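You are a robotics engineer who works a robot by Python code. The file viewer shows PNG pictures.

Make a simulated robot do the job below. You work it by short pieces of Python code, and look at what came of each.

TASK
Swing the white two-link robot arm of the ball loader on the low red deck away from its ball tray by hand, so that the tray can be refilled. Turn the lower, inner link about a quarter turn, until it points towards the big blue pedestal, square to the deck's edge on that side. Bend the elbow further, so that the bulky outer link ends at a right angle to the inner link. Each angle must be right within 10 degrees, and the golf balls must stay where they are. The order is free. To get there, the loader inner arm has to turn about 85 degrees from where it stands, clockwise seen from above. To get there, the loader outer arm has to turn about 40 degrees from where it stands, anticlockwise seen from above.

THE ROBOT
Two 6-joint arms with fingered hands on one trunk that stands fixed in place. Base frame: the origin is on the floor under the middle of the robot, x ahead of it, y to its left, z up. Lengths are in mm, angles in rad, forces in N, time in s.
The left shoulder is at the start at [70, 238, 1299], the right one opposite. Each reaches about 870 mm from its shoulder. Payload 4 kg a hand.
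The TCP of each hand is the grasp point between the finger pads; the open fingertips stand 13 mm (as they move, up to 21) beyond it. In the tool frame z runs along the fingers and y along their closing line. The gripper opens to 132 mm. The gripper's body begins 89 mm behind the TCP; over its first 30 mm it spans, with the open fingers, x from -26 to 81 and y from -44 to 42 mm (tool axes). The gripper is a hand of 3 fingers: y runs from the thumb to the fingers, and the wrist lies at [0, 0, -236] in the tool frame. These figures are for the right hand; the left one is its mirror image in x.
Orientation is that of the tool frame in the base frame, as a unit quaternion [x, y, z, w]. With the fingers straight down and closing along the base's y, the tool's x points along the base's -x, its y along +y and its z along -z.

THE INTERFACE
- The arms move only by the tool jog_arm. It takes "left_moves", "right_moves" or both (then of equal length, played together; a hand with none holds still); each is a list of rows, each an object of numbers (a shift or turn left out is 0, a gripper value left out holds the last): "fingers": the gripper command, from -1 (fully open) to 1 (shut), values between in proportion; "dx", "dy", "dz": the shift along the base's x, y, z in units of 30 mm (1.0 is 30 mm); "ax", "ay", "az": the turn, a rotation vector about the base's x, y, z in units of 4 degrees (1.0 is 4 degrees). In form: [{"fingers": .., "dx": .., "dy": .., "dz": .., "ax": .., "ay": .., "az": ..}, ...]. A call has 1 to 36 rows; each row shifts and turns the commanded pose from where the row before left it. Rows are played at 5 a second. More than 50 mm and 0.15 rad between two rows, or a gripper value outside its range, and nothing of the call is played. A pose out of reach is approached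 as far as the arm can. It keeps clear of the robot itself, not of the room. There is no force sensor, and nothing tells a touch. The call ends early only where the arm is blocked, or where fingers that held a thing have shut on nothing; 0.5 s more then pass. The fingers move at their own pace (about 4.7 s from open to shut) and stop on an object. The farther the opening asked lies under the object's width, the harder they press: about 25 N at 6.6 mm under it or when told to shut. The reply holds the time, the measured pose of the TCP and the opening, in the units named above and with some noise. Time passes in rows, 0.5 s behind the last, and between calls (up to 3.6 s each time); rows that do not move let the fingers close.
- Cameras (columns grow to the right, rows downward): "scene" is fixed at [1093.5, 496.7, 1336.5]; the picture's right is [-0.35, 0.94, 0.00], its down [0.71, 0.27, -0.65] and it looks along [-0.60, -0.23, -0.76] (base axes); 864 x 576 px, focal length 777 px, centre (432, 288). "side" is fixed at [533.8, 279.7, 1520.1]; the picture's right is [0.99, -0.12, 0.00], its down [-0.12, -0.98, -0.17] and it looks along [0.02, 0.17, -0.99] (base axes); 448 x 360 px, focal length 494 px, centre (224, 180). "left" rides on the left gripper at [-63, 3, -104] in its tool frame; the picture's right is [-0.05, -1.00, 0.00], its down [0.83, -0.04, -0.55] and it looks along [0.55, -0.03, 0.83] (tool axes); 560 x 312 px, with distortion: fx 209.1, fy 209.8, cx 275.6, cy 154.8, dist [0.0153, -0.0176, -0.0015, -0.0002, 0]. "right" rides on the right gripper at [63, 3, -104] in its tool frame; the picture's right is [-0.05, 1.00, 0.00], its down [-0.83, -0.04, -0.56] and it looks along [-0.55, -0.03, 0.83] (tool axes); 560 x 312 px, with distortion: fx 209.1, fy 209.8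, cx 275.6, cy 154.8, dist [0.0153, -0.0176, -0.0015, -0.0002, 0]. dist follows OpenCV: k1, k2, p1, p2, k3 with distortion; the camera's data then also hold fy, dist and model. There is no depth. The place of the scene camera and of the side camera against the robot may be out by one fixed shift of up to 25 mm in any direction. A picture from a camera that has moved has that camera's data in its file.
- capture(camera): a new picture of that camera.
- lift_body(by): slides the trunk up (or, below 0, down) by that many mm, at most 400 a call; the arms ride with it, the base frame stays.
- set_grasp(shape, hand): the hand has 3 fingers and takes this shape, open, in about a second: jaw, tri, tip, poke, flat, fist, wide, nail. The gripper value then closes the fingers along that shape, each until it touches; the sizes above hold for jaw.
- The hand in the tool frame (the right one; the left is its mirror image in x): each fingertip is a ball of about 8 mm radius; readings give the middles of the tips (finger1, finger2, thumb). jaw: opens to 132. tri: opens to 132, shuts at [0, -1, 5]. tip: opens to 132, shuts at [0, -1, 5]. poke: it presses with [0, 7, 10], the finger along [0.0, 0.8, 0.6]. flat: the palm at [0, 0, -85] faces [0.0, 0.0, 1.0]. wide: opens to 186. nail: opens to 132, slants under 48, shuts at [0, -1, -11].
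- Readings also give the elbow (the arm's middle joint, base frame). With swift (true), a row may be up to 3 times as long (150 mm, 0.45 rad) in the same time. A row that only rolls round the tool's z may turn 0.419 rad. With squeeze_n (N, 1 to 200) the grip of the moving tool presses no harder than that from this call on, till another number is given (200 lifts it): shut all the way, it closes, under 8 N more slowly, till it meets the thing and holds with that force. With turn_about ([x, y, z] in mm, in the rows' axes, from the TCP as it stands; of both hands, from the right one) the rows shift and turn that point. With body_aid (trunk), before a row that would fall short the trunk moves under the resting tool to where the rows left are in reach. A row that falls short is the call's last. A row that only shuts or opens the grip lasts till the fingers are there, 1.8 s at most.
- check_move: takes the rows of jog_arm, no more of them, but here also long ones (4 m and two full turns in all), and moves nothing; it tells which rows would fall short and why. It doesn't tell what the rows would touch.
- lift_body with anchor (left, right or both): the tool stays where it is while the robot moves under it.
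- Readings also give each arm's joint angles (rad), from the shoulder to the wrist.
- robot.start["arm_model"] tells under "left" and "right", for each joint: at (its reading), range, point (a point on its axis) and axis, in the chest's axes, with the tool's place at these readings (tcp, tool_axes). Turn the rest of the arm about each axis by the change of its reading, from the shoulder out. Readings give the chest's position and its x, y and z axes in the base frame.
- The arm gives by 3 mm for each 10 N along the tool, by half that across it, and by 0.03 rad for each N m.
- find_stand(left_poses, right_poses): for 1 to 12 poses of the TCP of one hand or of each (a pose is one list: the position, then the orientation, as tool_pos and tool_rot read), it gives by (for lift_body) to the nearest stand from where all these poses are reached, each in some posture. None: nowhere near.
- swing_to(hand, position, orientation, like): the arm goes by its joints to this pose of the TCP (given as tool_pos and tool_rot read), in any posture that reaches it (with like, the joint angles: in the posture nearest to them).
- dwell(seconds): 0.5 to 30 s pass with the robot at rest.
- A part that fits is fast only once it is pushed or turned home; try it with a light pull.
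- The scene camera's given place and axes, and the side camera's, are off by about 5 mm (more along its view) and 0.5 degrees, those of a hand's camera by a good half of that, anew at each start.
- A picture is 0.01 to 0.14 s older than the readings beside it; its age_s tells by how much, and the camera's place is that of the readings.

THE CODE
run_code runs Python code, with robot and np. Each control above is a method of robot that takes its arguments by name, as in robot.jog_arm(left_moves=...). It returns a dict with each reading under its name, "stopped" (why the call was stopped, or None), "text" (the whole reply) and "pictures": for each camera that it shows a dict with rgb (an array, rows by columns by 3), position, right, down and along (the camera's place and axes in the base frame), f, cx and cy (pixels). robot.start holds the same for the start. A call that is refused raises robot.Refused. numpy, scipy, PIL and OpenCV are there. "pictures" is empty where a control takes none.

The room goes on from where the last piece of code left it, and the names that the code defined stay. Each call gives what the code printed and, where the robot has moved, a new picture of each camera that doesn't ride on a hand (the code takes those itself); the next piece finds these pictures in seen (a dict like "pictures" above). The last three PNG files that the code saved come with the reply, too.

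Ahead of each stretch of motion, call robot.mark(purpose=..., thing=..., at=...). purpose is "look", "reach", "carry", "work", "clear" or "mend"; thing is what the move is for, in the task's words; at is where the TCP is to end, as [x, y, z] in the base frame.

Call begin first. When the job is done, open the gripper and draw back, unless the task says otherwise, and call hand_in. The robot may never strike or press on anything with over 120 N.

Request:
begin()

```text
The code runs in /workdir/runs/start0.
clock: 0.0
left_tool_pos: [310.2, 387.0, 825.1]
left_tool_rot: [0.0, 1.0, 0.0, -0.001]
left_grip_width: 131.8
left_shape: jaw
left_fingertips: [[-12.2, 74.8, 5.0], [12.1, 74.1, 5.2], [0.0, -74.8, 4.1]]
left_joint angles: [-0.438, 0.916, 0.0, 2.107, 0.805, -1.487, 1.99]
left_elbow: [14.5, 491.3, 1108.4]
right_tool_pos: [622.0, 15.7, 857.9]
right_tool_rot: [-0.001, 1.0, -0.001, -0.001]
right_grip_width: 131.9
right_shape: jaw
right_fingertips: [[12.0, 74.0, 4.4], [-12.0, 74.6, 4.6], [-0.1, -74.6, 4.1]]
right_joint angles: [1.169, -0.407, 0.0, 0.087, -0.162, -1.29, -1.148]
right_elbow: [351.9, -109.5, 1211.9]
trunk travel left (down, up): [-745.0, 195.0]
chest position: [2.6, 1.8, 1299.9]
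chest axes: [[1.0, -0.0002, -0.0023], [0.0002, 1.0, -0.0015], [0.0023, 0.0015, 1.0]]
at 0 s; pictures: scene, side
```

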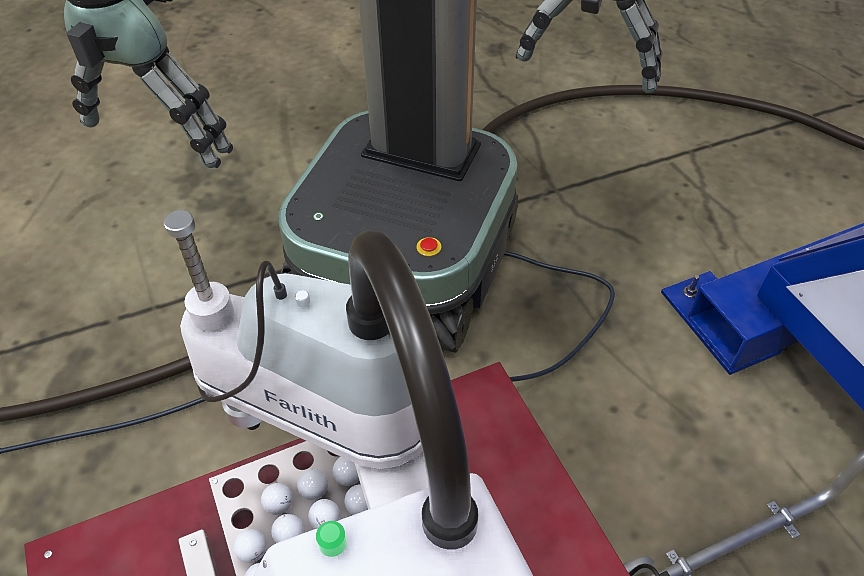

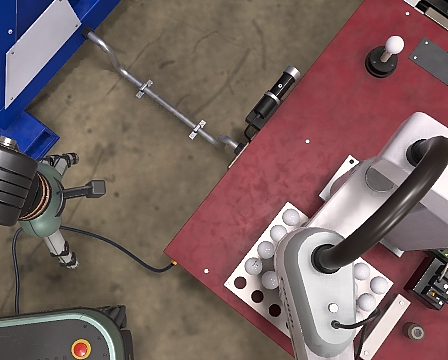

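```python
from PIL import Image
import json
print(robot.start.keys())
print(robot.start['arm_model'])
P={}
for c in ['scene','side','left','right']:
    r=robot.capture(camera=c)
    p=r['pictures'][c]; P[c]=p
    print(c,{k:v for k,v in p.items() if k!='rgb'})
def save(p,name,s=2,box=None):
    im=Image.fromarray(p['rgb'])
    if box: im=im.crop(box)
    im.resize((int(im.width*s),int(im.height*s)),Image.LANCZOS).save(name)
save(P['side'],'side.png',3)
save(P['left'],'left.png',2.5)
save(P['right'],'right.png',2.5)
```

```text
dict_keys(['stopped', 'text', 'clock', 'left_tool_pos', 'left_tool_rot', 'left_grip_width', 'left_shape', 'left_fingertips', 'left_joint angles', 'left_elbow', 'right_tool_pos', 'right_tool_rot', 'right_grip_width', 'right_shape', 'right_fingertips', 'right_joint angles', 'right_elbow', 'trunk travel left (down, up)', 'chest position', 'chest axes', 'pictures', 'arm_model'])
{'left': {'at': [-0.43808, 0.91665, 0.0, 2.10644, 0.8046, -1.48615, 1.98915], 'range': [[-1.15192, 2.96706], [-0.40143, 2.56563], [0.0, 0.0], [0.03491, 2.51327], [-2.86234, 2.86234], [-2.00713, 2.00713], [-3.00197, 3.00197]], 'point': [[67.0, 165.9, 0.8], [67.0, 235.7, 0.9], [42.3, 312.1, -52.0], [11.8, 490.4, -188.1], [111.0, 470.0, -217.0], [306.3, 383.1, -234.6], [306.5, 383.2, -289.6]], 'axis': [[0.0, -1.0, -0.0015], [0.9066, 0.0006, -0.4221], [0.0, 0.0, 0.0], [-0.335, -0.6074, -0.7203], [-0.9107, 0.4049, 0.0821], [-0.4065, -0.9136, -0.0032], [-0.0035, -0.0019, 1.0]], 'slides': [False, False, False, False, False, False, False], 'tcp': [307.1, 383.6, -470.9], 'tool_axes': [[-1.0, 0.0003, -0.0035], [0.0003, 1.0, 0.0019], [0.0035, 0.0019, -1.0]]}, 'right': {'at': [1.16937, -0.40666, 0.0, 0.08762, -0.16162, -1.2891, -1.1479], 'range': [[-1.15192, 2.96706], [-0.40143, 2.56563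], [0.0, 0.0], [0.03491, 2.51327], [-2.86234, 2.86234], [-2.00713, 2.00713], [-3.00197, 3.00197]], 'point': [[67.0, -169.8, 0.3], [67.0, -239.6, 0.2], [148.4, -201.5, -34.0], [349.9, -112.7, -86.4], [429.0, -71.8, -142.5], [617.1, 12.8, -201.4], [617.3, 12.9, -256.4]], 'axis': [[0.0, -1.0, -0.0015], [-0.3886, 0.0014, -0.9214], [0.0, 0.0, 0.0], [0.3645, -0.9182, -0.1551], [0.877, 0.3945, -0.2744], [0.4101, -0.912, -0.0003], [0.0034, 0.0018, -1.0]], 'slides': [False, False, False, False, False, False, False], 'tcp': [617.9, 13.3, -437.7], 'tool_axes': [[-1.0, 0.0003, -0.0033], [0.0003, 1.0, 0.0018], [0.0034, 0.0018, -1.0]]}}
scene {'position': array([1093.5,  496.7, 1336.5]), 'right': array([-0.3542,  0.9352,  0.    ]), 'down': array([ 0.7145,  0.2707, -0.6451]), 'along': array([-0.6033, -0.2285, -0.7641]), 'f': 777.1, 'cx': 432.0, 'cy': 288.0, 'age_s': 0.086}
side {'position': array([ 533.8,  279.7, 1520.1]), 'right': array([ 0.9926, -0.1211,  0.    ]), 'down': array([-0.1194, -0.9786, -0.1673]), 'along': array([ 0.0203,  0.1661, -0.9859]), 'f': 494.5, 'cx': 224.0, 'cy': 180.0, 'age_s': 0.105}
left {'position': array([374. , 390.1, 929. ]), 'right': array([ 0.052 , -0.9987,  0.0026]), 'down': array([-0.829 , -0.0417,  0.5577]), 'along': array([-0.5569, -0.0312, -0.8301]), 'f': 209.1, 'cx': 275.6, 'cy': 154.8, 'fy': 209.8, 'dist': array([ 0.0153, -0.0176, -0.0015, -0.0002,  0.    ]), 'model': 'radial', 'age_s': 0.088}
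right {'position': array([559.1,  20. , 961.8]), 'right': array([ 5.150e-02,  9.987e-01, -2.000e-04]), 'down': array([ 0.8315, -0.0427,  0.5539]), 'along': array([ 0.553 , -0.0287, -0.8326]), 'f': 209.1, 'cx': 275.6, 'cy': 154.8, 'fy': 209.8, 'dist': array([ 0.0153, -0.0176, -0.0015, -0.0002,  0.    ]), 'model': 'radial', 'age_s': 0.107}
at 0 s; pictures: side.png, left.png, right.png
```

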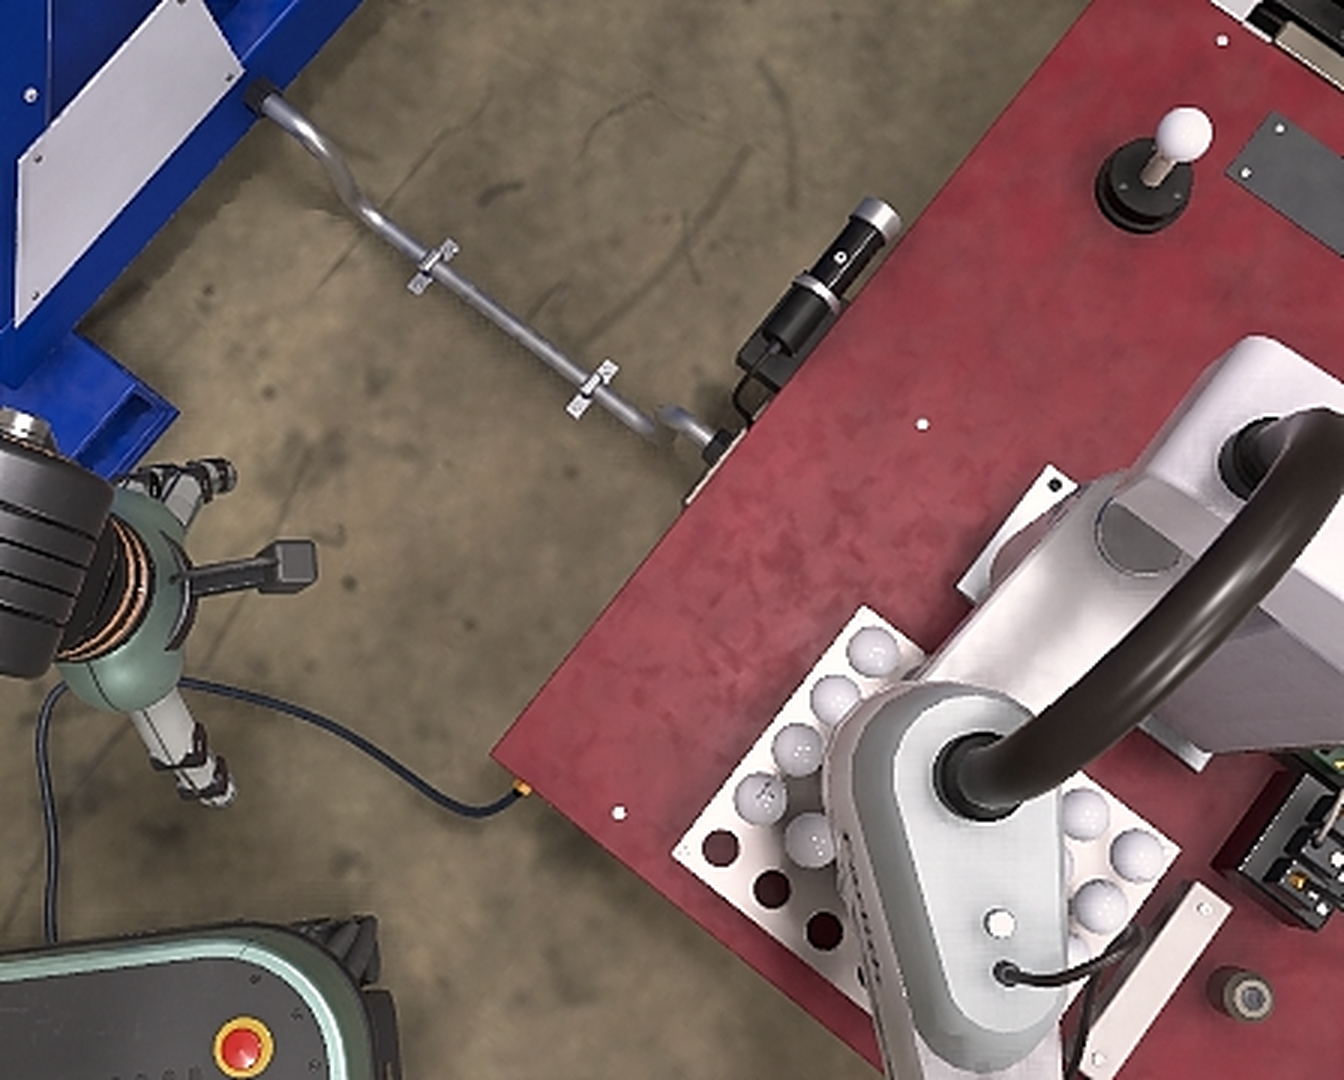

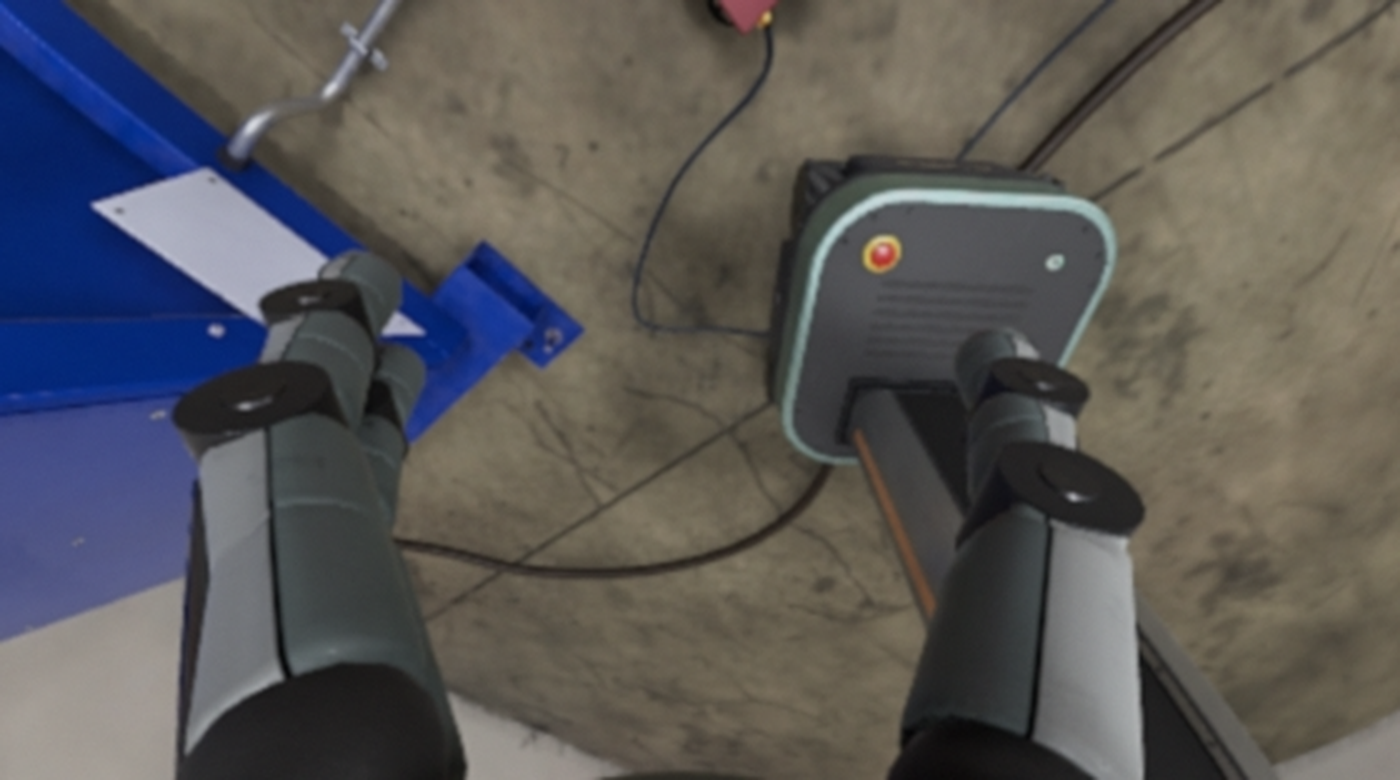

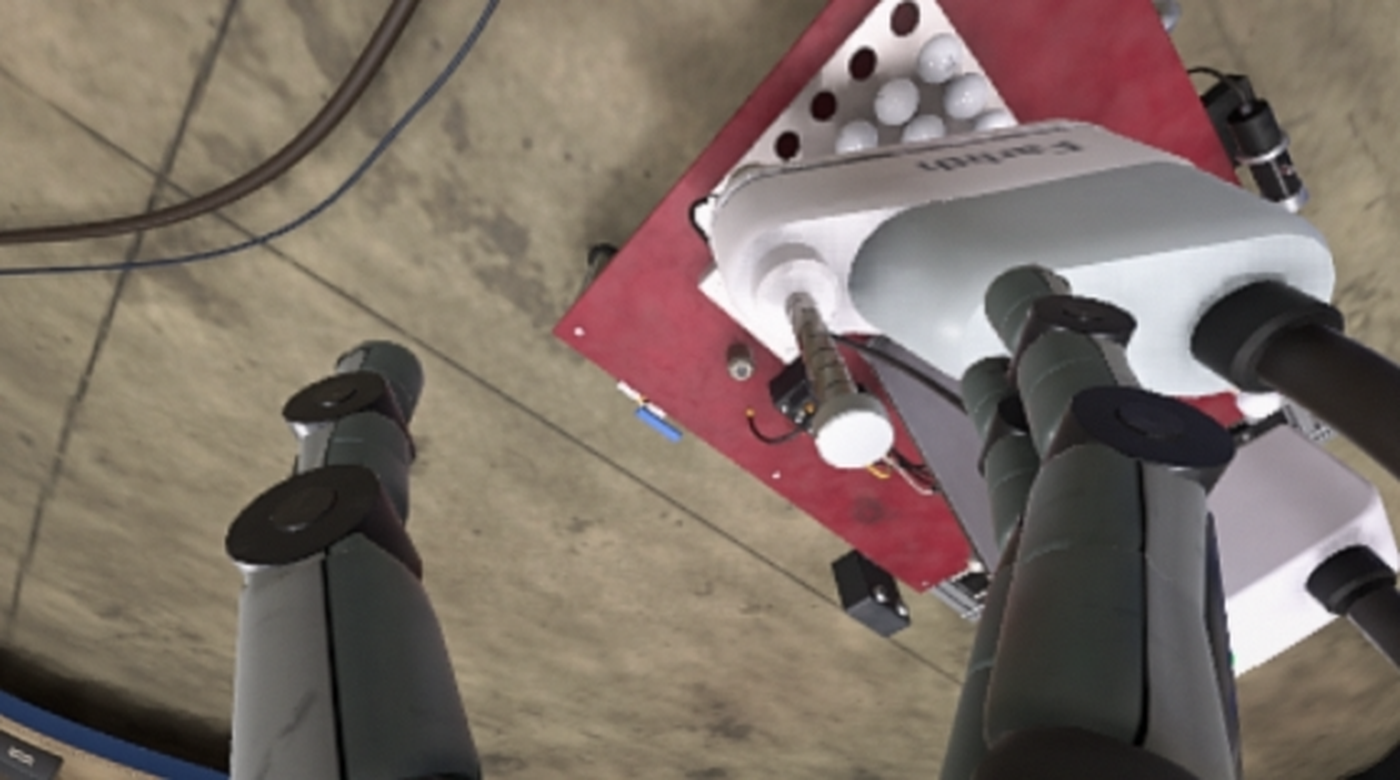

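```python
save(P['scene'],'a.png',3.5,(140,190,540,576))
save(P['side'],'b.png',6,(230,130,448,360))
save(P['right'],'c.png',5,(260,0,560,260))
```

```text
at 0 s; pictures: a.png, b.png, c.png
```

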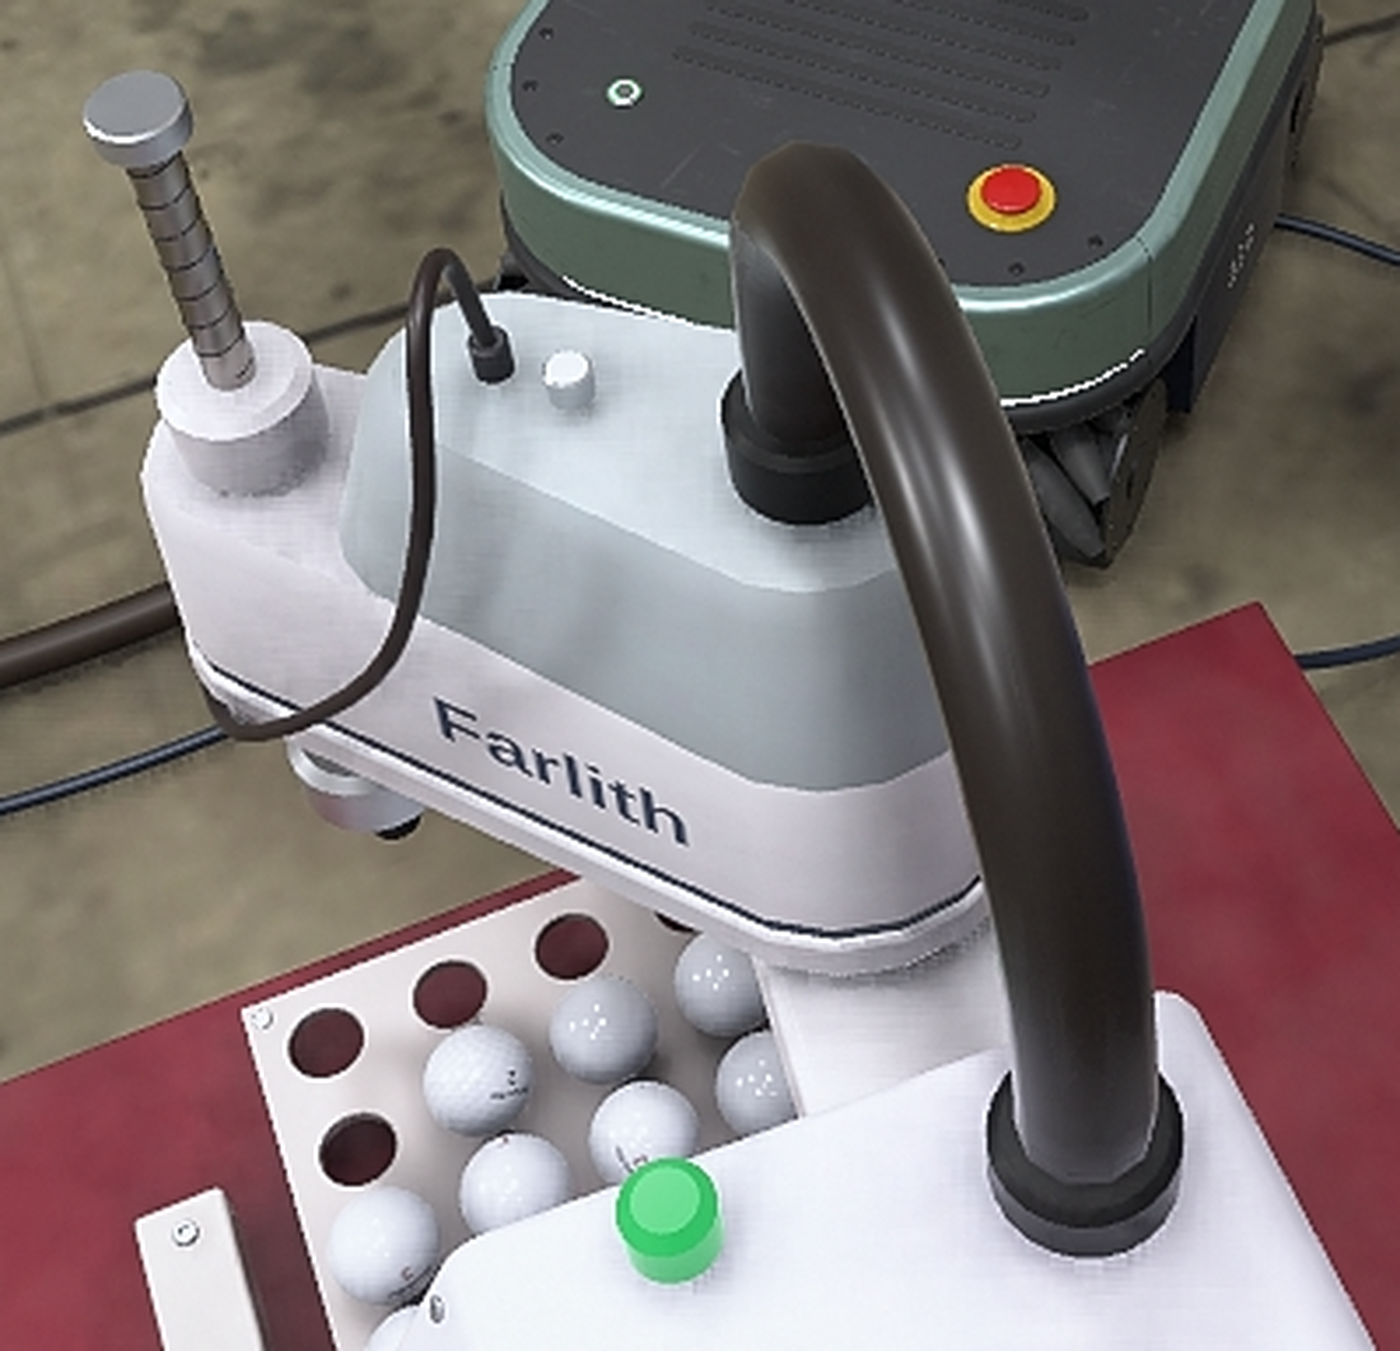

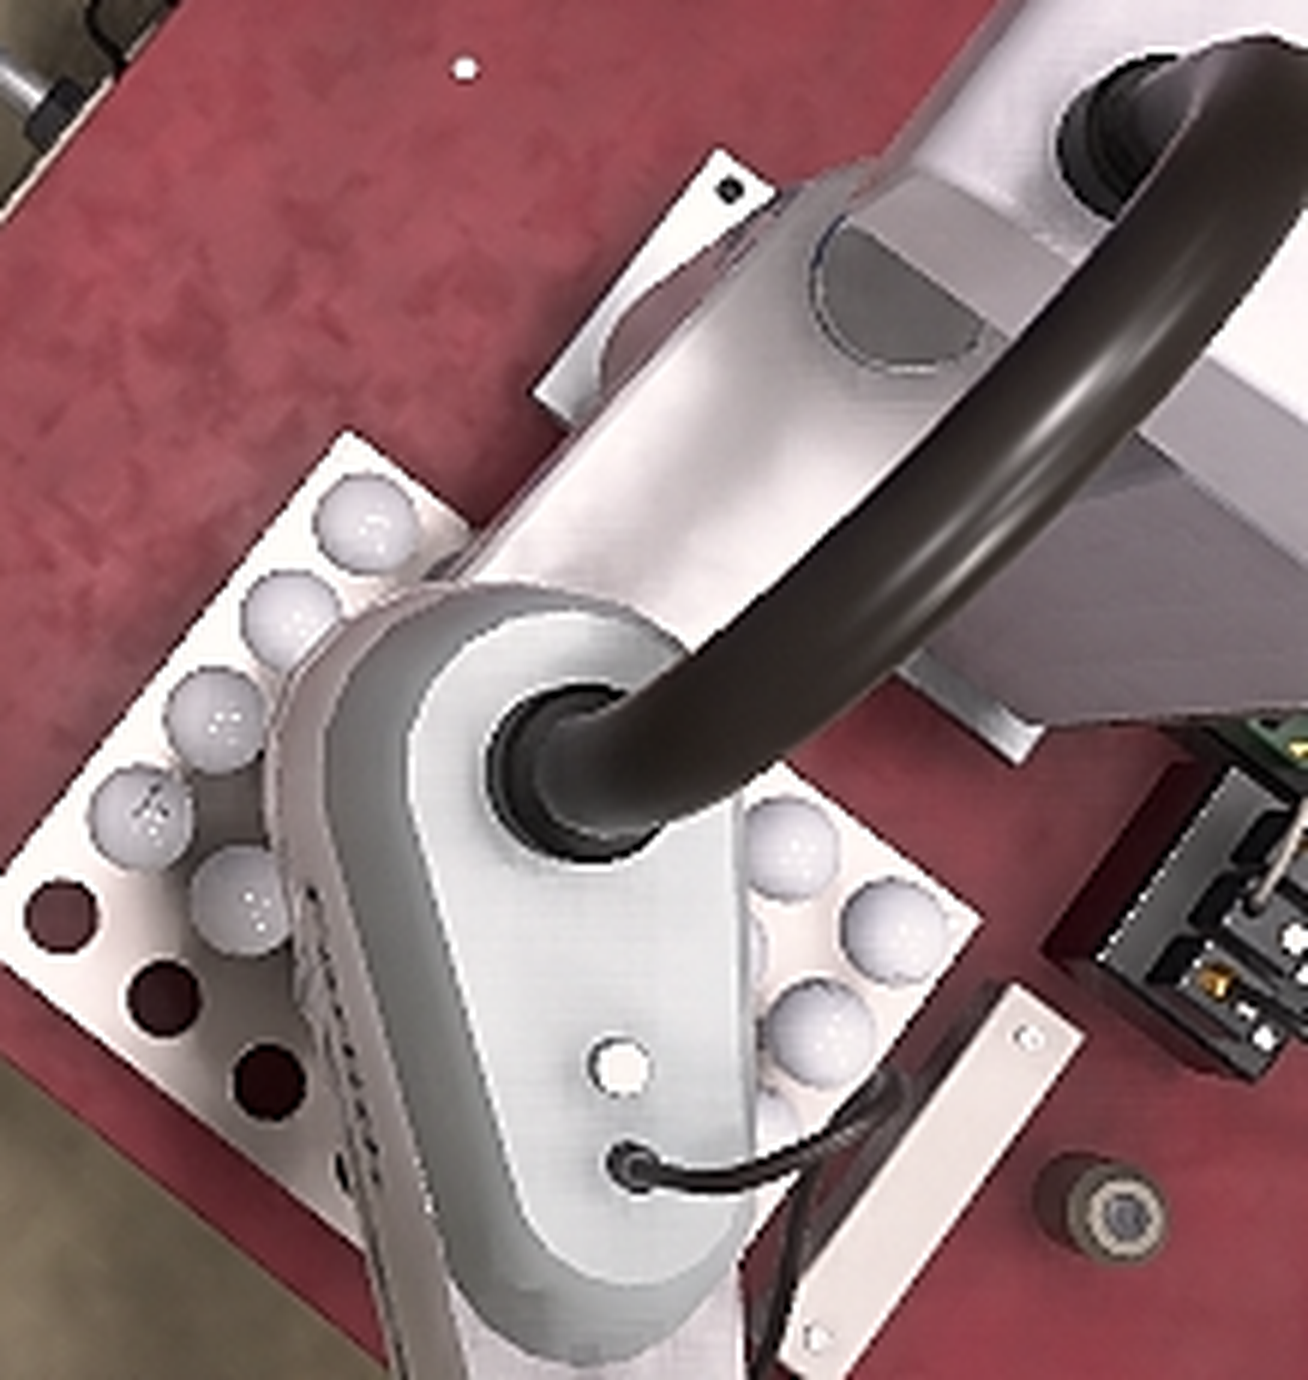

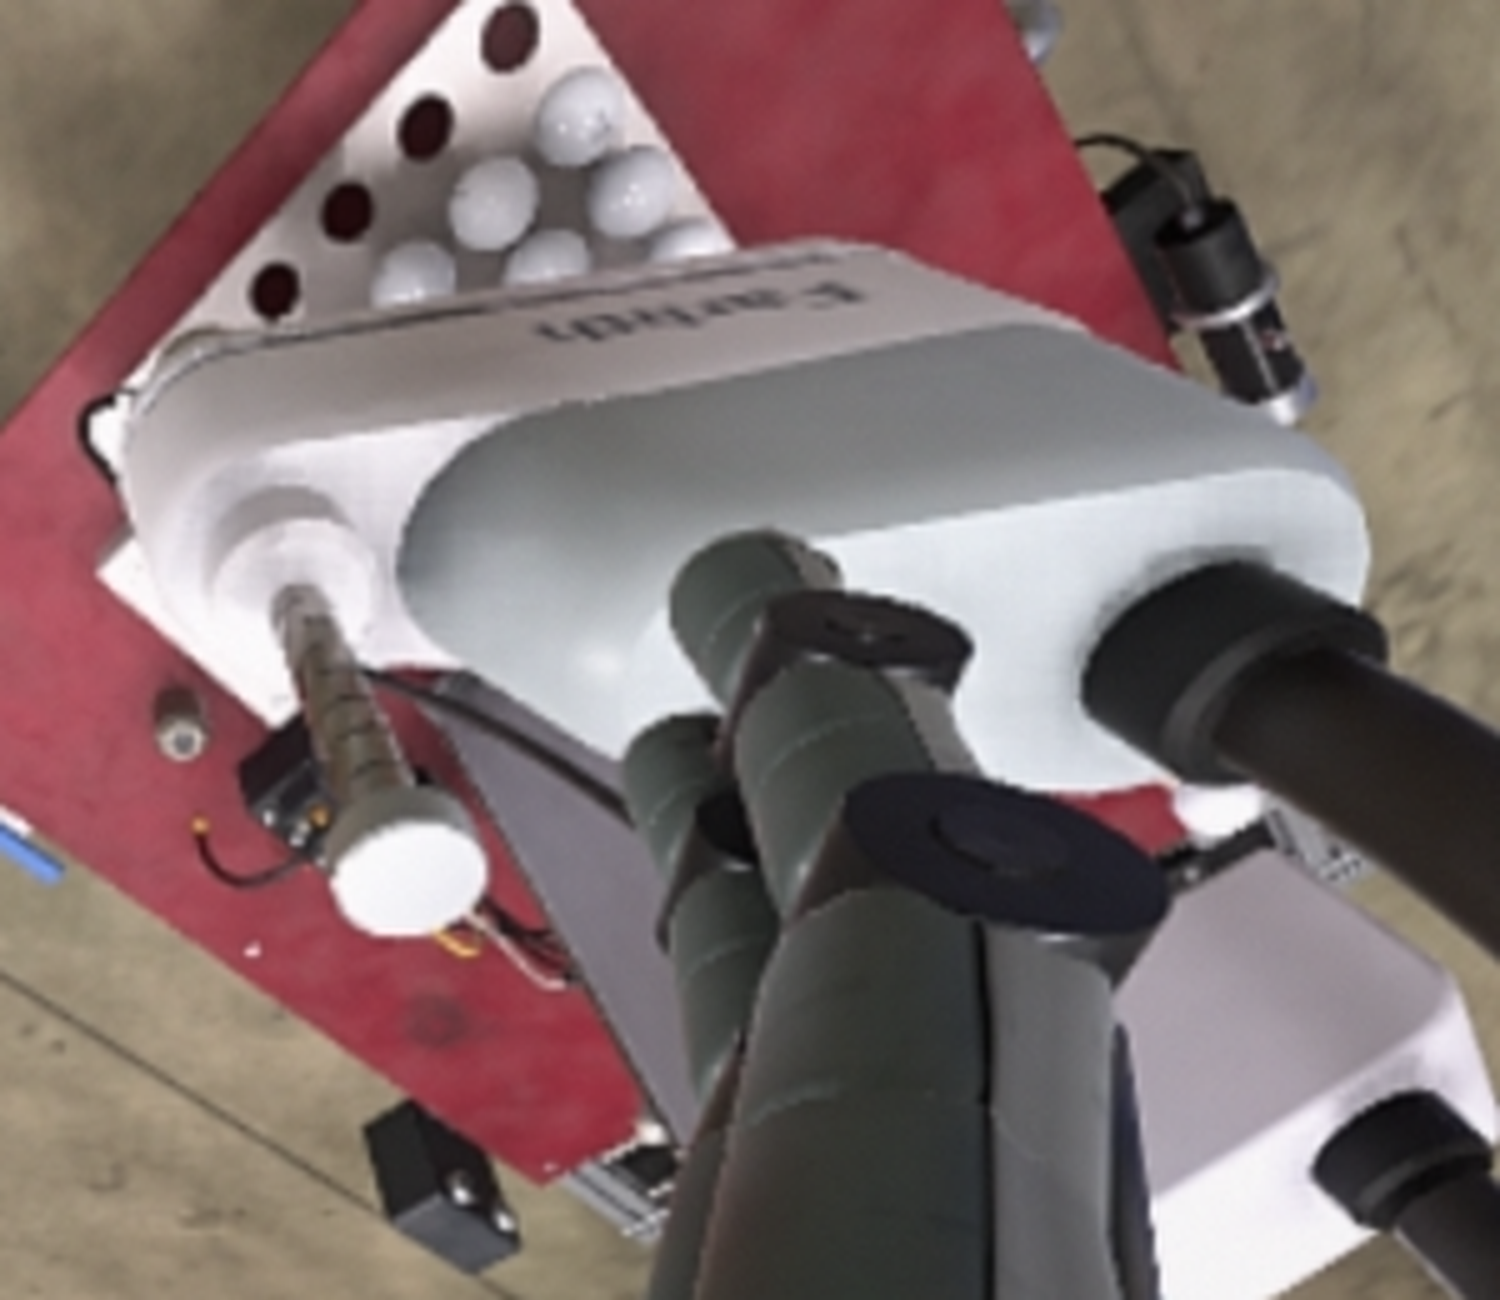

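```python
import cv2
def ray(p,u,v):
    if 'dist' in p:
        K=np.array([[p['f'],0,p['cx']],[0,p['fy'],p['cy']],[0,0,1]])
        x,y=cv2.undistortPoints(np.array([[[u,v]]],float),K,np.array(p['dist']))[0,0]
    else:
        x=(u-p['cx'])/p['f']; y=(v-p['cy'])/p['f']
    d=x*p['right']+y*p['down']+p['along']
    return np.array(p['position'],float),d/np.linalg.norm(d)
def proj(p,X):
    d=np.array(X,float)-p['position']
    c=np.array([d@p['right'],d@p['down'],d@p['along']])
    if 'dist' in p:
        K=np.array([[p['f'],0,p['cx']],[0,p['fy'],p['cy']],[0,0,1]])
        return cv2.projectPoints(c.reshape(1,1,3),np.zeros(3),np.zeros(3),K,np.array(p['dist']))[0][0,0]
    return np.array([p['cx']+p['f']*c[0]/c[2],p['cy']+p['f']*c[1]/c[2]])
def tri(obs):
    A=np.zeros((3,3));b=np.zeros(3);R=[]
    for p,u,v in obs:
        o,d=ray(p,u,v);M=np.eye(3)-np.outer(d,d);A+=M;b+=M@o;R.append((o,M))
    X=np.linalg.solve(A,b)
    return X.round(1),[round(float(np.linalg.norm(M@(X-o))),1) for o,M in R]
def onz(p,u,v,z):
    o,d=ray(p,u,v);return (o+d*(z-o[2])/d[2]).round(1)
S,D,L,Rr=P['scene'],P['side'],P['left'],P['right']
a=lambda x,y:(S,140+x/3.5,190+y/3.5)
b=lambda x,y:(D,230+x/6,130+y/6)
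c=lambda x,y:(Rr,260+x/5,y/5)
print('cap',tri([a(136,105),c(408,878)]))
print('collar top',tri([a(233,378),c(298,600)]))
print('button',tri([a(568,368),b(621,1068)]))
print('gland',tri([a(488,342),b(636,1168)]))
print('deck corner',tri([a(1257,602),(D,164,251.7)]),tri([a(1257,602),(D,164,251.7),(L,298,13.2)]))
print('deck corner2',tri([(S,25,544),(Rr,222,132.4)]))
print('screw',tri([(S,48,554),(Rr,231.6,132.4)]))
print('estop',tri([a(1011,190),(D,81,349.3)]),tri([a(1011,190),(D,81,349.3),(L,353,101.6)]))
print('hole1',tri([b(62,915),c(510,37)]))
print('hole2',tri([b(164,997),c(425,127)]))
print('hole3',tri([b(269,1082),c(347,211)]))
print('knob',tri([b(1122,1215),c(182,742)]))
print('barscrew',tri([b(815,1337),a(184,1232)]))
print('blue foot corner',tri([(S,729,374),(D,60,137.3)]),tri([(S,729,374),(D,60,137.3),(L,484/2.5,241/2.5)]))
print('elbow conduit base',tri([a(808,460),b(578,773)]),tri([a(808,460),b(578,773),c(1195,660)]))
print('base conduit',tri([a(1085,1175),b(1140,140)]))
```

```text
cap (array([684.6,  78.1, 808.9]), [3.6, 3.6])
collar top (array([683. ,  77.9, 688.7]), [3.0, 3.0])
button (array([687.2, 200.5, 752.2]), [6.3, 6.3])
gland (array([687. , 175.8, 752.9]), [6.0, 6.0])
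deck corner (array([389.5, 335.5, 304.5]), [9.4, 9.4]) (array([381.9, 333.9, 292. ]), [9.5, 11.4, 5.7])
deck corner2 (array([ 898.6, -187.3,  284.2]), [5.6, 5.6])
screw (array([ 899.6, -151. ,  283.2]), [7.7, 7.7])
estop (array([165.4, 129.2, 281.2]), [9.1, 9.1]) (array([158. , 127.5, 273.7]), [8.1, 11.2, 5.6])
hole1 (array([561.2, 232. , 336.1]), [5.5, 5.5])
hole2 (array([597. , 196.2, 331.6]), [5.4, 5.4])
hole3 (array([633.2, 159.6, 330.3]), [5.5, 5.5])
knob (array([957. ,  71.8, 330.8]), [2.5, 2.5])
barscrew (array([828.6,  48.5, 335.1]), [8.4, 8.4])
blue foot corner (array([ 76.2, 732.8,  41.6]), [10.4, 10.4]) (array([ 62.4, 735. ,  23.3]), [11.6, 12.5, 8.9])
elbow conduit base (array([689.3, 274.1, 746.2]), [6.3, 6.3]) (array([687.7, 274.4, 744.9]), [5.4, 7.4, 2.6])
base conduit (array([859.4, 417.5, 759.3]), [5.0, 5.0])
at 0 s; pictures: none, as the robot has not moved
```

```python
from scipy.spatial.transform import Rotation as Rot
from PIL import ImageDraw
st=robot.start
def tips(st,h):
    R=Rot.from_quat(st[h+'_tool_rot']);return R.apply(np.array(st[h+'_fingertips']))+np.array(st[h+'_tool_pos'])
def over(p,name,pts,s=2,box=None,lines=[]):
    im=Image.fromarray(p['rgb'])
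    if box is None: box=(0,0,im.width,im.height)
    im=im.crop(box); im=im.resize((int(im.width*s),int(im.height*s)),Image.LANCZOS)
    dr=ImageDraw.Draw(im)
    for X in pts:
        u,v=(proj(p,X)-box[:2])*s
        dr.line([u-6,v,u+6,v],fill='red');dr.line([u,v-6,u,v+6],fill='red')
    for ln in lines:
        dr.line([tuple((proj(p,X)-box[:2])*s) for X in ln],fill='lime')
    im.save(name)
T=np.vstack([tips(st,'left'),tips(st,'right')])
print(T)
for t in T: print(proj(S,t),proj(D,t))
over(S,'a.png',T,6,(50,60,260,190))
over(S,'b.png',T,6,(490,0,700,120))
over(D,'c.png',T,7,(0,130,130,290))
```

```text
[[322.38997561 461.8        820.07561002]
 [298.08962421 461.1        819.92421038]
 [310.19180001 312.2        821.0000082 ]
 [609.84310927  89.6669193  853.37618997]
 [633.84141248  90.31446836 853.12694412]
 [622.24115658 -58.90770998 853.94886655]]
[647.35716513  84.48895133] [ 63.86589415 155.24657679]
[650.71421569  72.56651953] [ 47.15463769 157.7263493 ]
[521.71875833  51.03648493] [ 62.13655851 260.15004079]
[216.22659173 139.48250752] [301.64198129 407.3680843 ]
[203.71876908 154.95475736] [320.22902    404.34206457]
[ 80.61967129 112.82642784] [329.73887003 534.87810064]
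at 0 s; pictures: a.png, b.png, c.png
```

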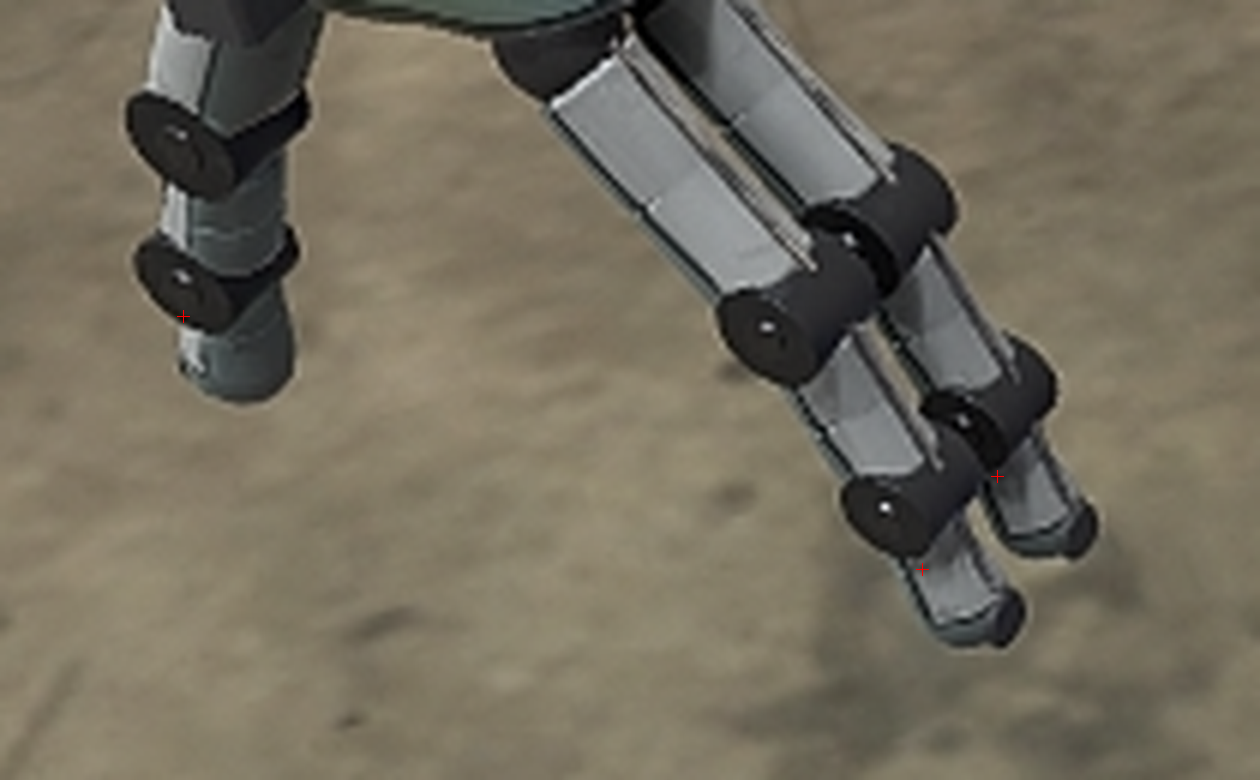

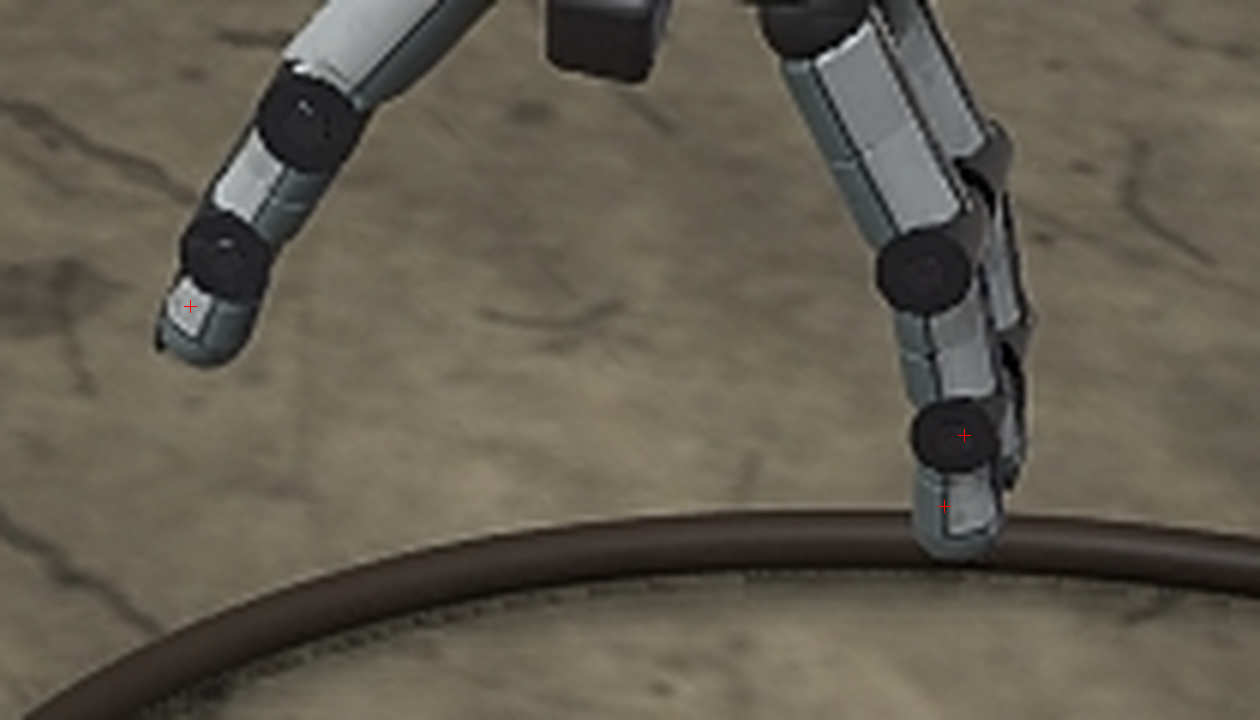

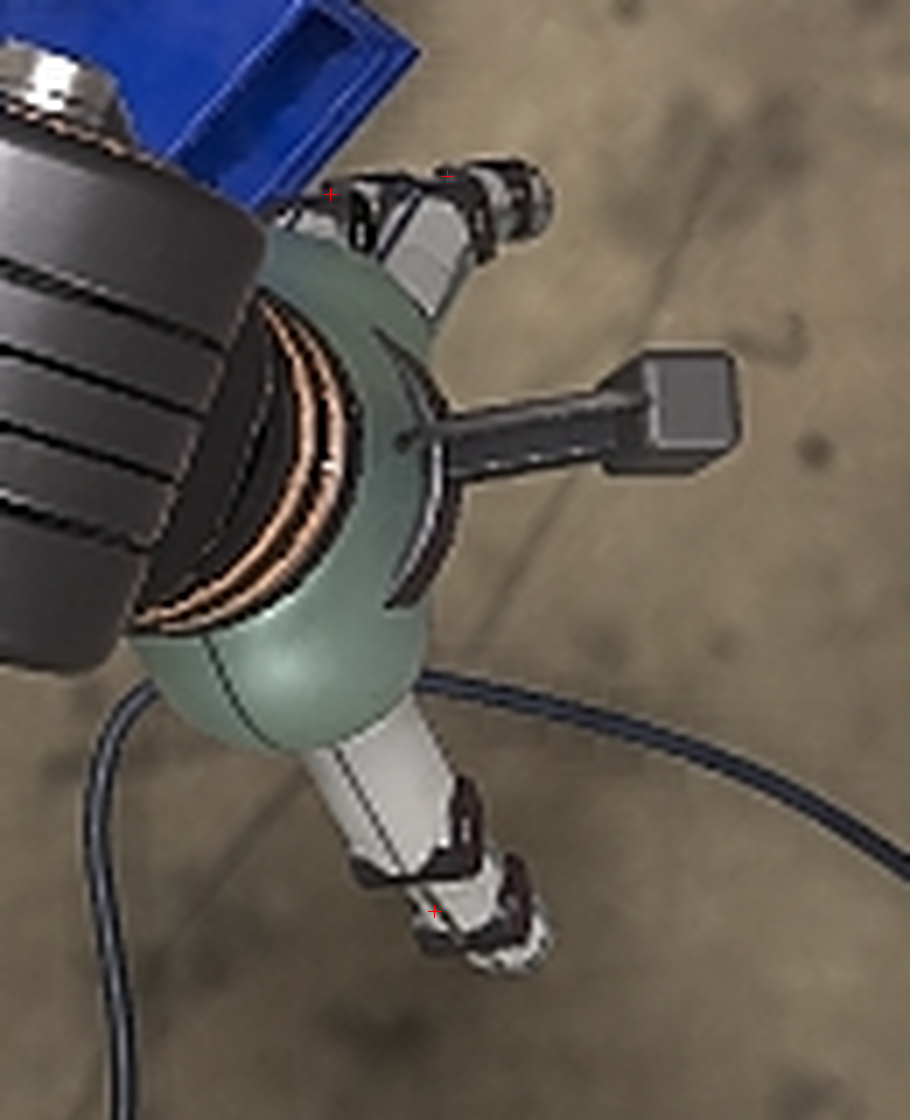

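```python
from scipy.optimize import least_squares
a=lambda x,y:('S',140+x/3.5,190+y/3.5)
b=lambda x,y:('D',230+x/6,130+y/6)
c=lambda x,y:('R',260+x/5,y/5)
l=lambda x,y:('L',x/2.5,y/2.5)
r_=lambda x,y:('R',x/2.5,y/2.5)
d_=lambda x,y:('D',x/3,y/3)
cams0={'S':S,'D':D,'L':L,'R':Rr}
free={
'cap':[a(136,105),c(408,878)],
'collar':[a(233,378),c(298,600)],
'button':[a(568,368),b(621,1068)],
'gland':[a(488,342),b(636,1168)],
'dc1':[a(1257,602),('D',164,251.7),l(745,33)],
'dc2':[('S',25,544),('R',222,132.4)],
'screw':[('S',48,554),('R',231.6,132.4)],
'estop':[a(1011,190),('D',81,349.3),l(882,254)],
'pw':[a(623,91),l(1054,262)],
'h1':[b(62,915),c(510,37)],'h2':[b(164,997),c(425,127)],'h3':[b(269,1082),c(347,211)],
'h4':[a(571,945),c(275,291)],
'knob':[b(1122,1215),c(182,742)],
'barscrew':[b(815,1337),a(184,1232)],
'foot':[('S',729,374),('D',60,137.3),l(484,241)],
'foot2':[('S',662,290),l(584,330)],
'platescrew':[d_(231,76),l(212,181)],
'platescrew2':[d_(181,2),l(120,210)],
'platecorner':[d_(15,328),l(425,335),('S',786,286)],
'clamp':[d_(433,266),l(363,46),('S',783,519)],
'clamp2':[d_(592,388),('S',680,567)],
}
fixed=[(T[5],('S',50+238/6,60+350/6)),(T[4],('S',50+970/6,60+598/6)),(T[3],('S',50+1043/6,60+510/6)),
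(T[2],('S',490+207/6,322/6)),(T[0],('S',490+957/6,518/6)),(T[0],('D',512/7,130+200/7)),(T[2],('D',506/7,130+932/7)),
(T[5],r_(378,383)),(T[3],r_(1027,305)),(T[0],l(360,291)),(T[2],l(998,370))]
names=list(free)
def mk(x):
    out={}
    for i,k in enumerate('SDLR'):
        p=dict(cams0[k]);q=x[3+6*i:9+6*i]
        R=Rot.from_rotvec(np.radians(q[3:]))
        p['position']=p['position']+q[:3]+(x[:3] if k in 'SD' else 0)
        for n in('right','down','along'):p[n]=R.apply(p[n])
        out[k]=p
    return out
def res(x):
    C=mk(x);r=list(x[:3]/14)
    for i,k in enumerate('SDLR'):
        q=x[3+6*i:9+6*i];f=1 if k in 'SD' else .55
        r+=list(q[:3]/(4*f))+list(q[3:]/(0.4*f))
    for j,n in enumerate(names):
        X=x[27+3*j:30+3*j]
        for k,u,v in free[n]: r+=list((proj(C[k],X)-[u,v])/0.7)
    for X,(k,u,v) in fixed: r+=list((proj(C[k],X)-[u,v])/(1.0 if k in 'SD' else 2))
    return np.array(r)
x0=np.concatenate([np.zeros(27)]+[tri([(cams0[k],u,v) for k,u,v in free[n]])[0] for n in names])
sol=least_squares(res,x0,loss='soft_l1')
x=sol.x;print(x[:3].round(1));print(x[3:27].reshape(4,6).round(2));C=mk(x)
PT={}
for j,n in enumerate(names):
    X=x[27+3*j:30+3*j];PT[n]=X;print(n,X.round(1),[(k,(proj(C[k],X)-[u,v]).round(1).tolist()) for k,u,v in free[n]])
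for X,(k,u,v) in fixed: print(k,(proj(C[k],X)-[u,v]).round(1))
```

```text
[-2.1  2.3 11.7]
[[ 2.67 -1.3   0.21 -0.28 -0.5   0.1 ]
 [-2.99  1.52  0.53  0.03  0.35 -0.06]
 [-0.07  0.84  0.26  0.09  0.06 -0.07]
 [-1.14 -1.38 -2.89 -0.03 -0.   -0.03]]
cap [682.3  72.3 810.6] [('S', [-0.0, 0.0]), ('R', [0.0, -0.0])]
collar [682.5  72.3 690.3] [('S', [0.6, -0.1]), ('R', [-0.6, 0.4])]
button [682.7 197.4 748.9] [('S', [-0.2, -0.0]), ('D', [-0.1, -0.2])]
gland [682.7 172.1 749.7] [('S', [0.1, 0.0]), ('D', [0.1, 0.1])]
dc1 [375.5 333.5 280.5] [('S', [-0.5, -0.1]), ('D', [-0.0, -0.4]), ('L', [-0.3, 0.1])]
dc2 [ 904.3 -198.2  278.1] [('S', [0.2, 0.1]), ('R', [-0.6, 0.4])]
screw [ 904.4 -159.8  276.6] [('S', [-0.1, -0.0]), ('R', [0.3, -0.2])]
estop [142.7 120.  251.9] [('S', [0.0, 0.1]), ('D', [0.1, -0.1]), ('L', [0.2, 0.3])]
pw [ 140.8 -119.3  243.7] [('S', [0.1, 0.1]), ('L', [0.1, 0.1])]
h1 [554.8 235.5 316.1] [('D', [-0.1, 0.0]), ('R', [0.0, 0.1])]
h2 [591.4 198.5 313.4] [('D', [-0.0, 0.0]), ('R', [0.0, 0.0])]
h3 [628.3 160.9 315.1] [('D', [-0.1, 0.0]), ('R', [-0.0, 0.1])]
h4 [665.1 124.2 316.8] [('S', [-0.1, 0.0]), ('R', [0.2, -0.2])]
knob [949.6  72.1 332.4] [('D', [0.2, 0.1]), ('R', [0.3, -0.4])]
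barscrew [827.6  38.4 314.9] [('D', [0.1, 0.1]), ('S', [0.1, 0.0])]
foot [ 46.  744.4  -3.6] [('S', [0.1, -0.0]), ('D', [-0.2, 0.3]), ('L', [-0.2, -0.4])]
foot2 [-122.2  573.9    6.4] [('S', [-0.1, 0.0]), ('L', [-0.2, 0.1])]
platescrew [ 184.  1004.5  212.3] [('D', [-0.3, 0.0]), ('L', [0.0, -0.4])]
platescrew2 [185.7 999.2 356.2] [('D', [0.4, -0.1]), ('L', [0.0, 0.4])]
platecorner [-36.6 782.7 203.3] [('D', [-0.1, 0.1]), ('L', [-0.1, -0.3]), ('S', [-0.0, -0.0])]
clamp [331.5 874.7  -2.4] [('D', [0.2, -0.3]), ('L', [-0.0, 0.2]), ('S', [-0.1, -0.0])]
clamp2 [486.8 714.8   2.7] [('D', [0.1, 0.1]), ('S', [0.1, -0.0])]
S [-0.   0.1]
S [-0.5  0.3]
S [-0.5 -0.6]
S [ 0.5 -0.1]
S [0.3 0.2]
D [0.1 0.8]
D [-0.3 -0.6]
R [ 0.4 -0.8]
R [-0.  -1.1]
L [-0.   0.1]
L [ 0.1 -0.5]
at 0 s; pictures: none, as the robot has not moved
```

```python
Sc,Dc,Rc=C['S'],C['D'],C['R']
def oz(o,z): return onz(C[o[0]],o[1],o[2],z)
print('deck edge',oz(d_(492,755),278),oz(d_(1090,0),278))
e=oz(d_(1090,0),278)-oz(d_(492,755),278);print(np.degrees(np.arctan2(e[1],e[0])))
for z in (480,500,520,540,560): print('J1 cap',z,oz(b(905,277),z),oz(b(812,277),z))
for z in (285,295): print('baseplate',oz(b(720,148),z),oz(b(533,395),z),oz(b(1020,765),z))
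print('conduit elbow',oz(b(578,773),740),oz(a(808,460),740))
print('conduit base',tri([(C[k],u,v) for k,u,v in [a(1085,1175),b(1140,140)]]))
print('top outline',[oz(b(*q),738).tolist() for q in [(410,760),(450,665),(570,612),(680,655),(740,800),(740,1190),(640,1285),(520,1190)]])
def circ(cx,cy,z,r): return [[cx+r*np.cos(t),cy+r*np.sin(t),z] for t in np.linspace(0,2*np.pi,49)]
lines=[circ(683,297,738,38),circ(683,297,650,60),circ(683,297,560,62),circ(682.4,72.3,660,40),circ(682.4,72.3,690,25),circ(682.4,72.3,810,15),circ(682.4,72.3,560,42)]
over(Sc,'a.png',[],3.5,(140,190,540,576),lines)
over(Dc,'b.png',[],6,(230,130,448,360),lines)
over(Rc,'c.png',[],5,(260,0,560,260),lines)
```

```text
deck edge [375.2 332.7 278. ] [986.6 944.4 278. ]
45.014053416326725
J1 cap 480 [880.9 428.  480. ] [847.8 432.1 480. ]
J1 cap 500 [874.2 425.3 500. ] [841.7 429.3 500. ]
J1 cap 520 [867.5 422.5 520. ] [835.7 426.5 520. ]
J1 cap 540 [860.8 419.8 540. ] [829.6 423.7 540. ]
J1 cap 560 [854.1 417.  560. ] [823.5 420.8 560. ]
baseplate [877.3 520.  285. ] [781.3 424.1 285. ] [957.5 246.4 285. ]
baseplate [874.5 518.1 295. ] [779.2 423.  295. ] [954.1 246.7 295. ]
conduit elbow [685.4 272.1 740. ] [682.9 271.7 740. ]
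conduit base (array([857.6, 418.6, 755.6]), [0.5, 0.5])
top outline [[642.3, 280.8, 738.0], [656.5, 304.2, 738.0], [690.3, 314.2, 738.0], [717.5, 299.4, 738.0], [727.0, 259.9, 738.0], [710.6, 161.9, 738.0], [681.3, 141.8, 738.0], [654.4, 168.8, 738.0]]
at 0 s; pictures: a.png, b.png, c.png
```

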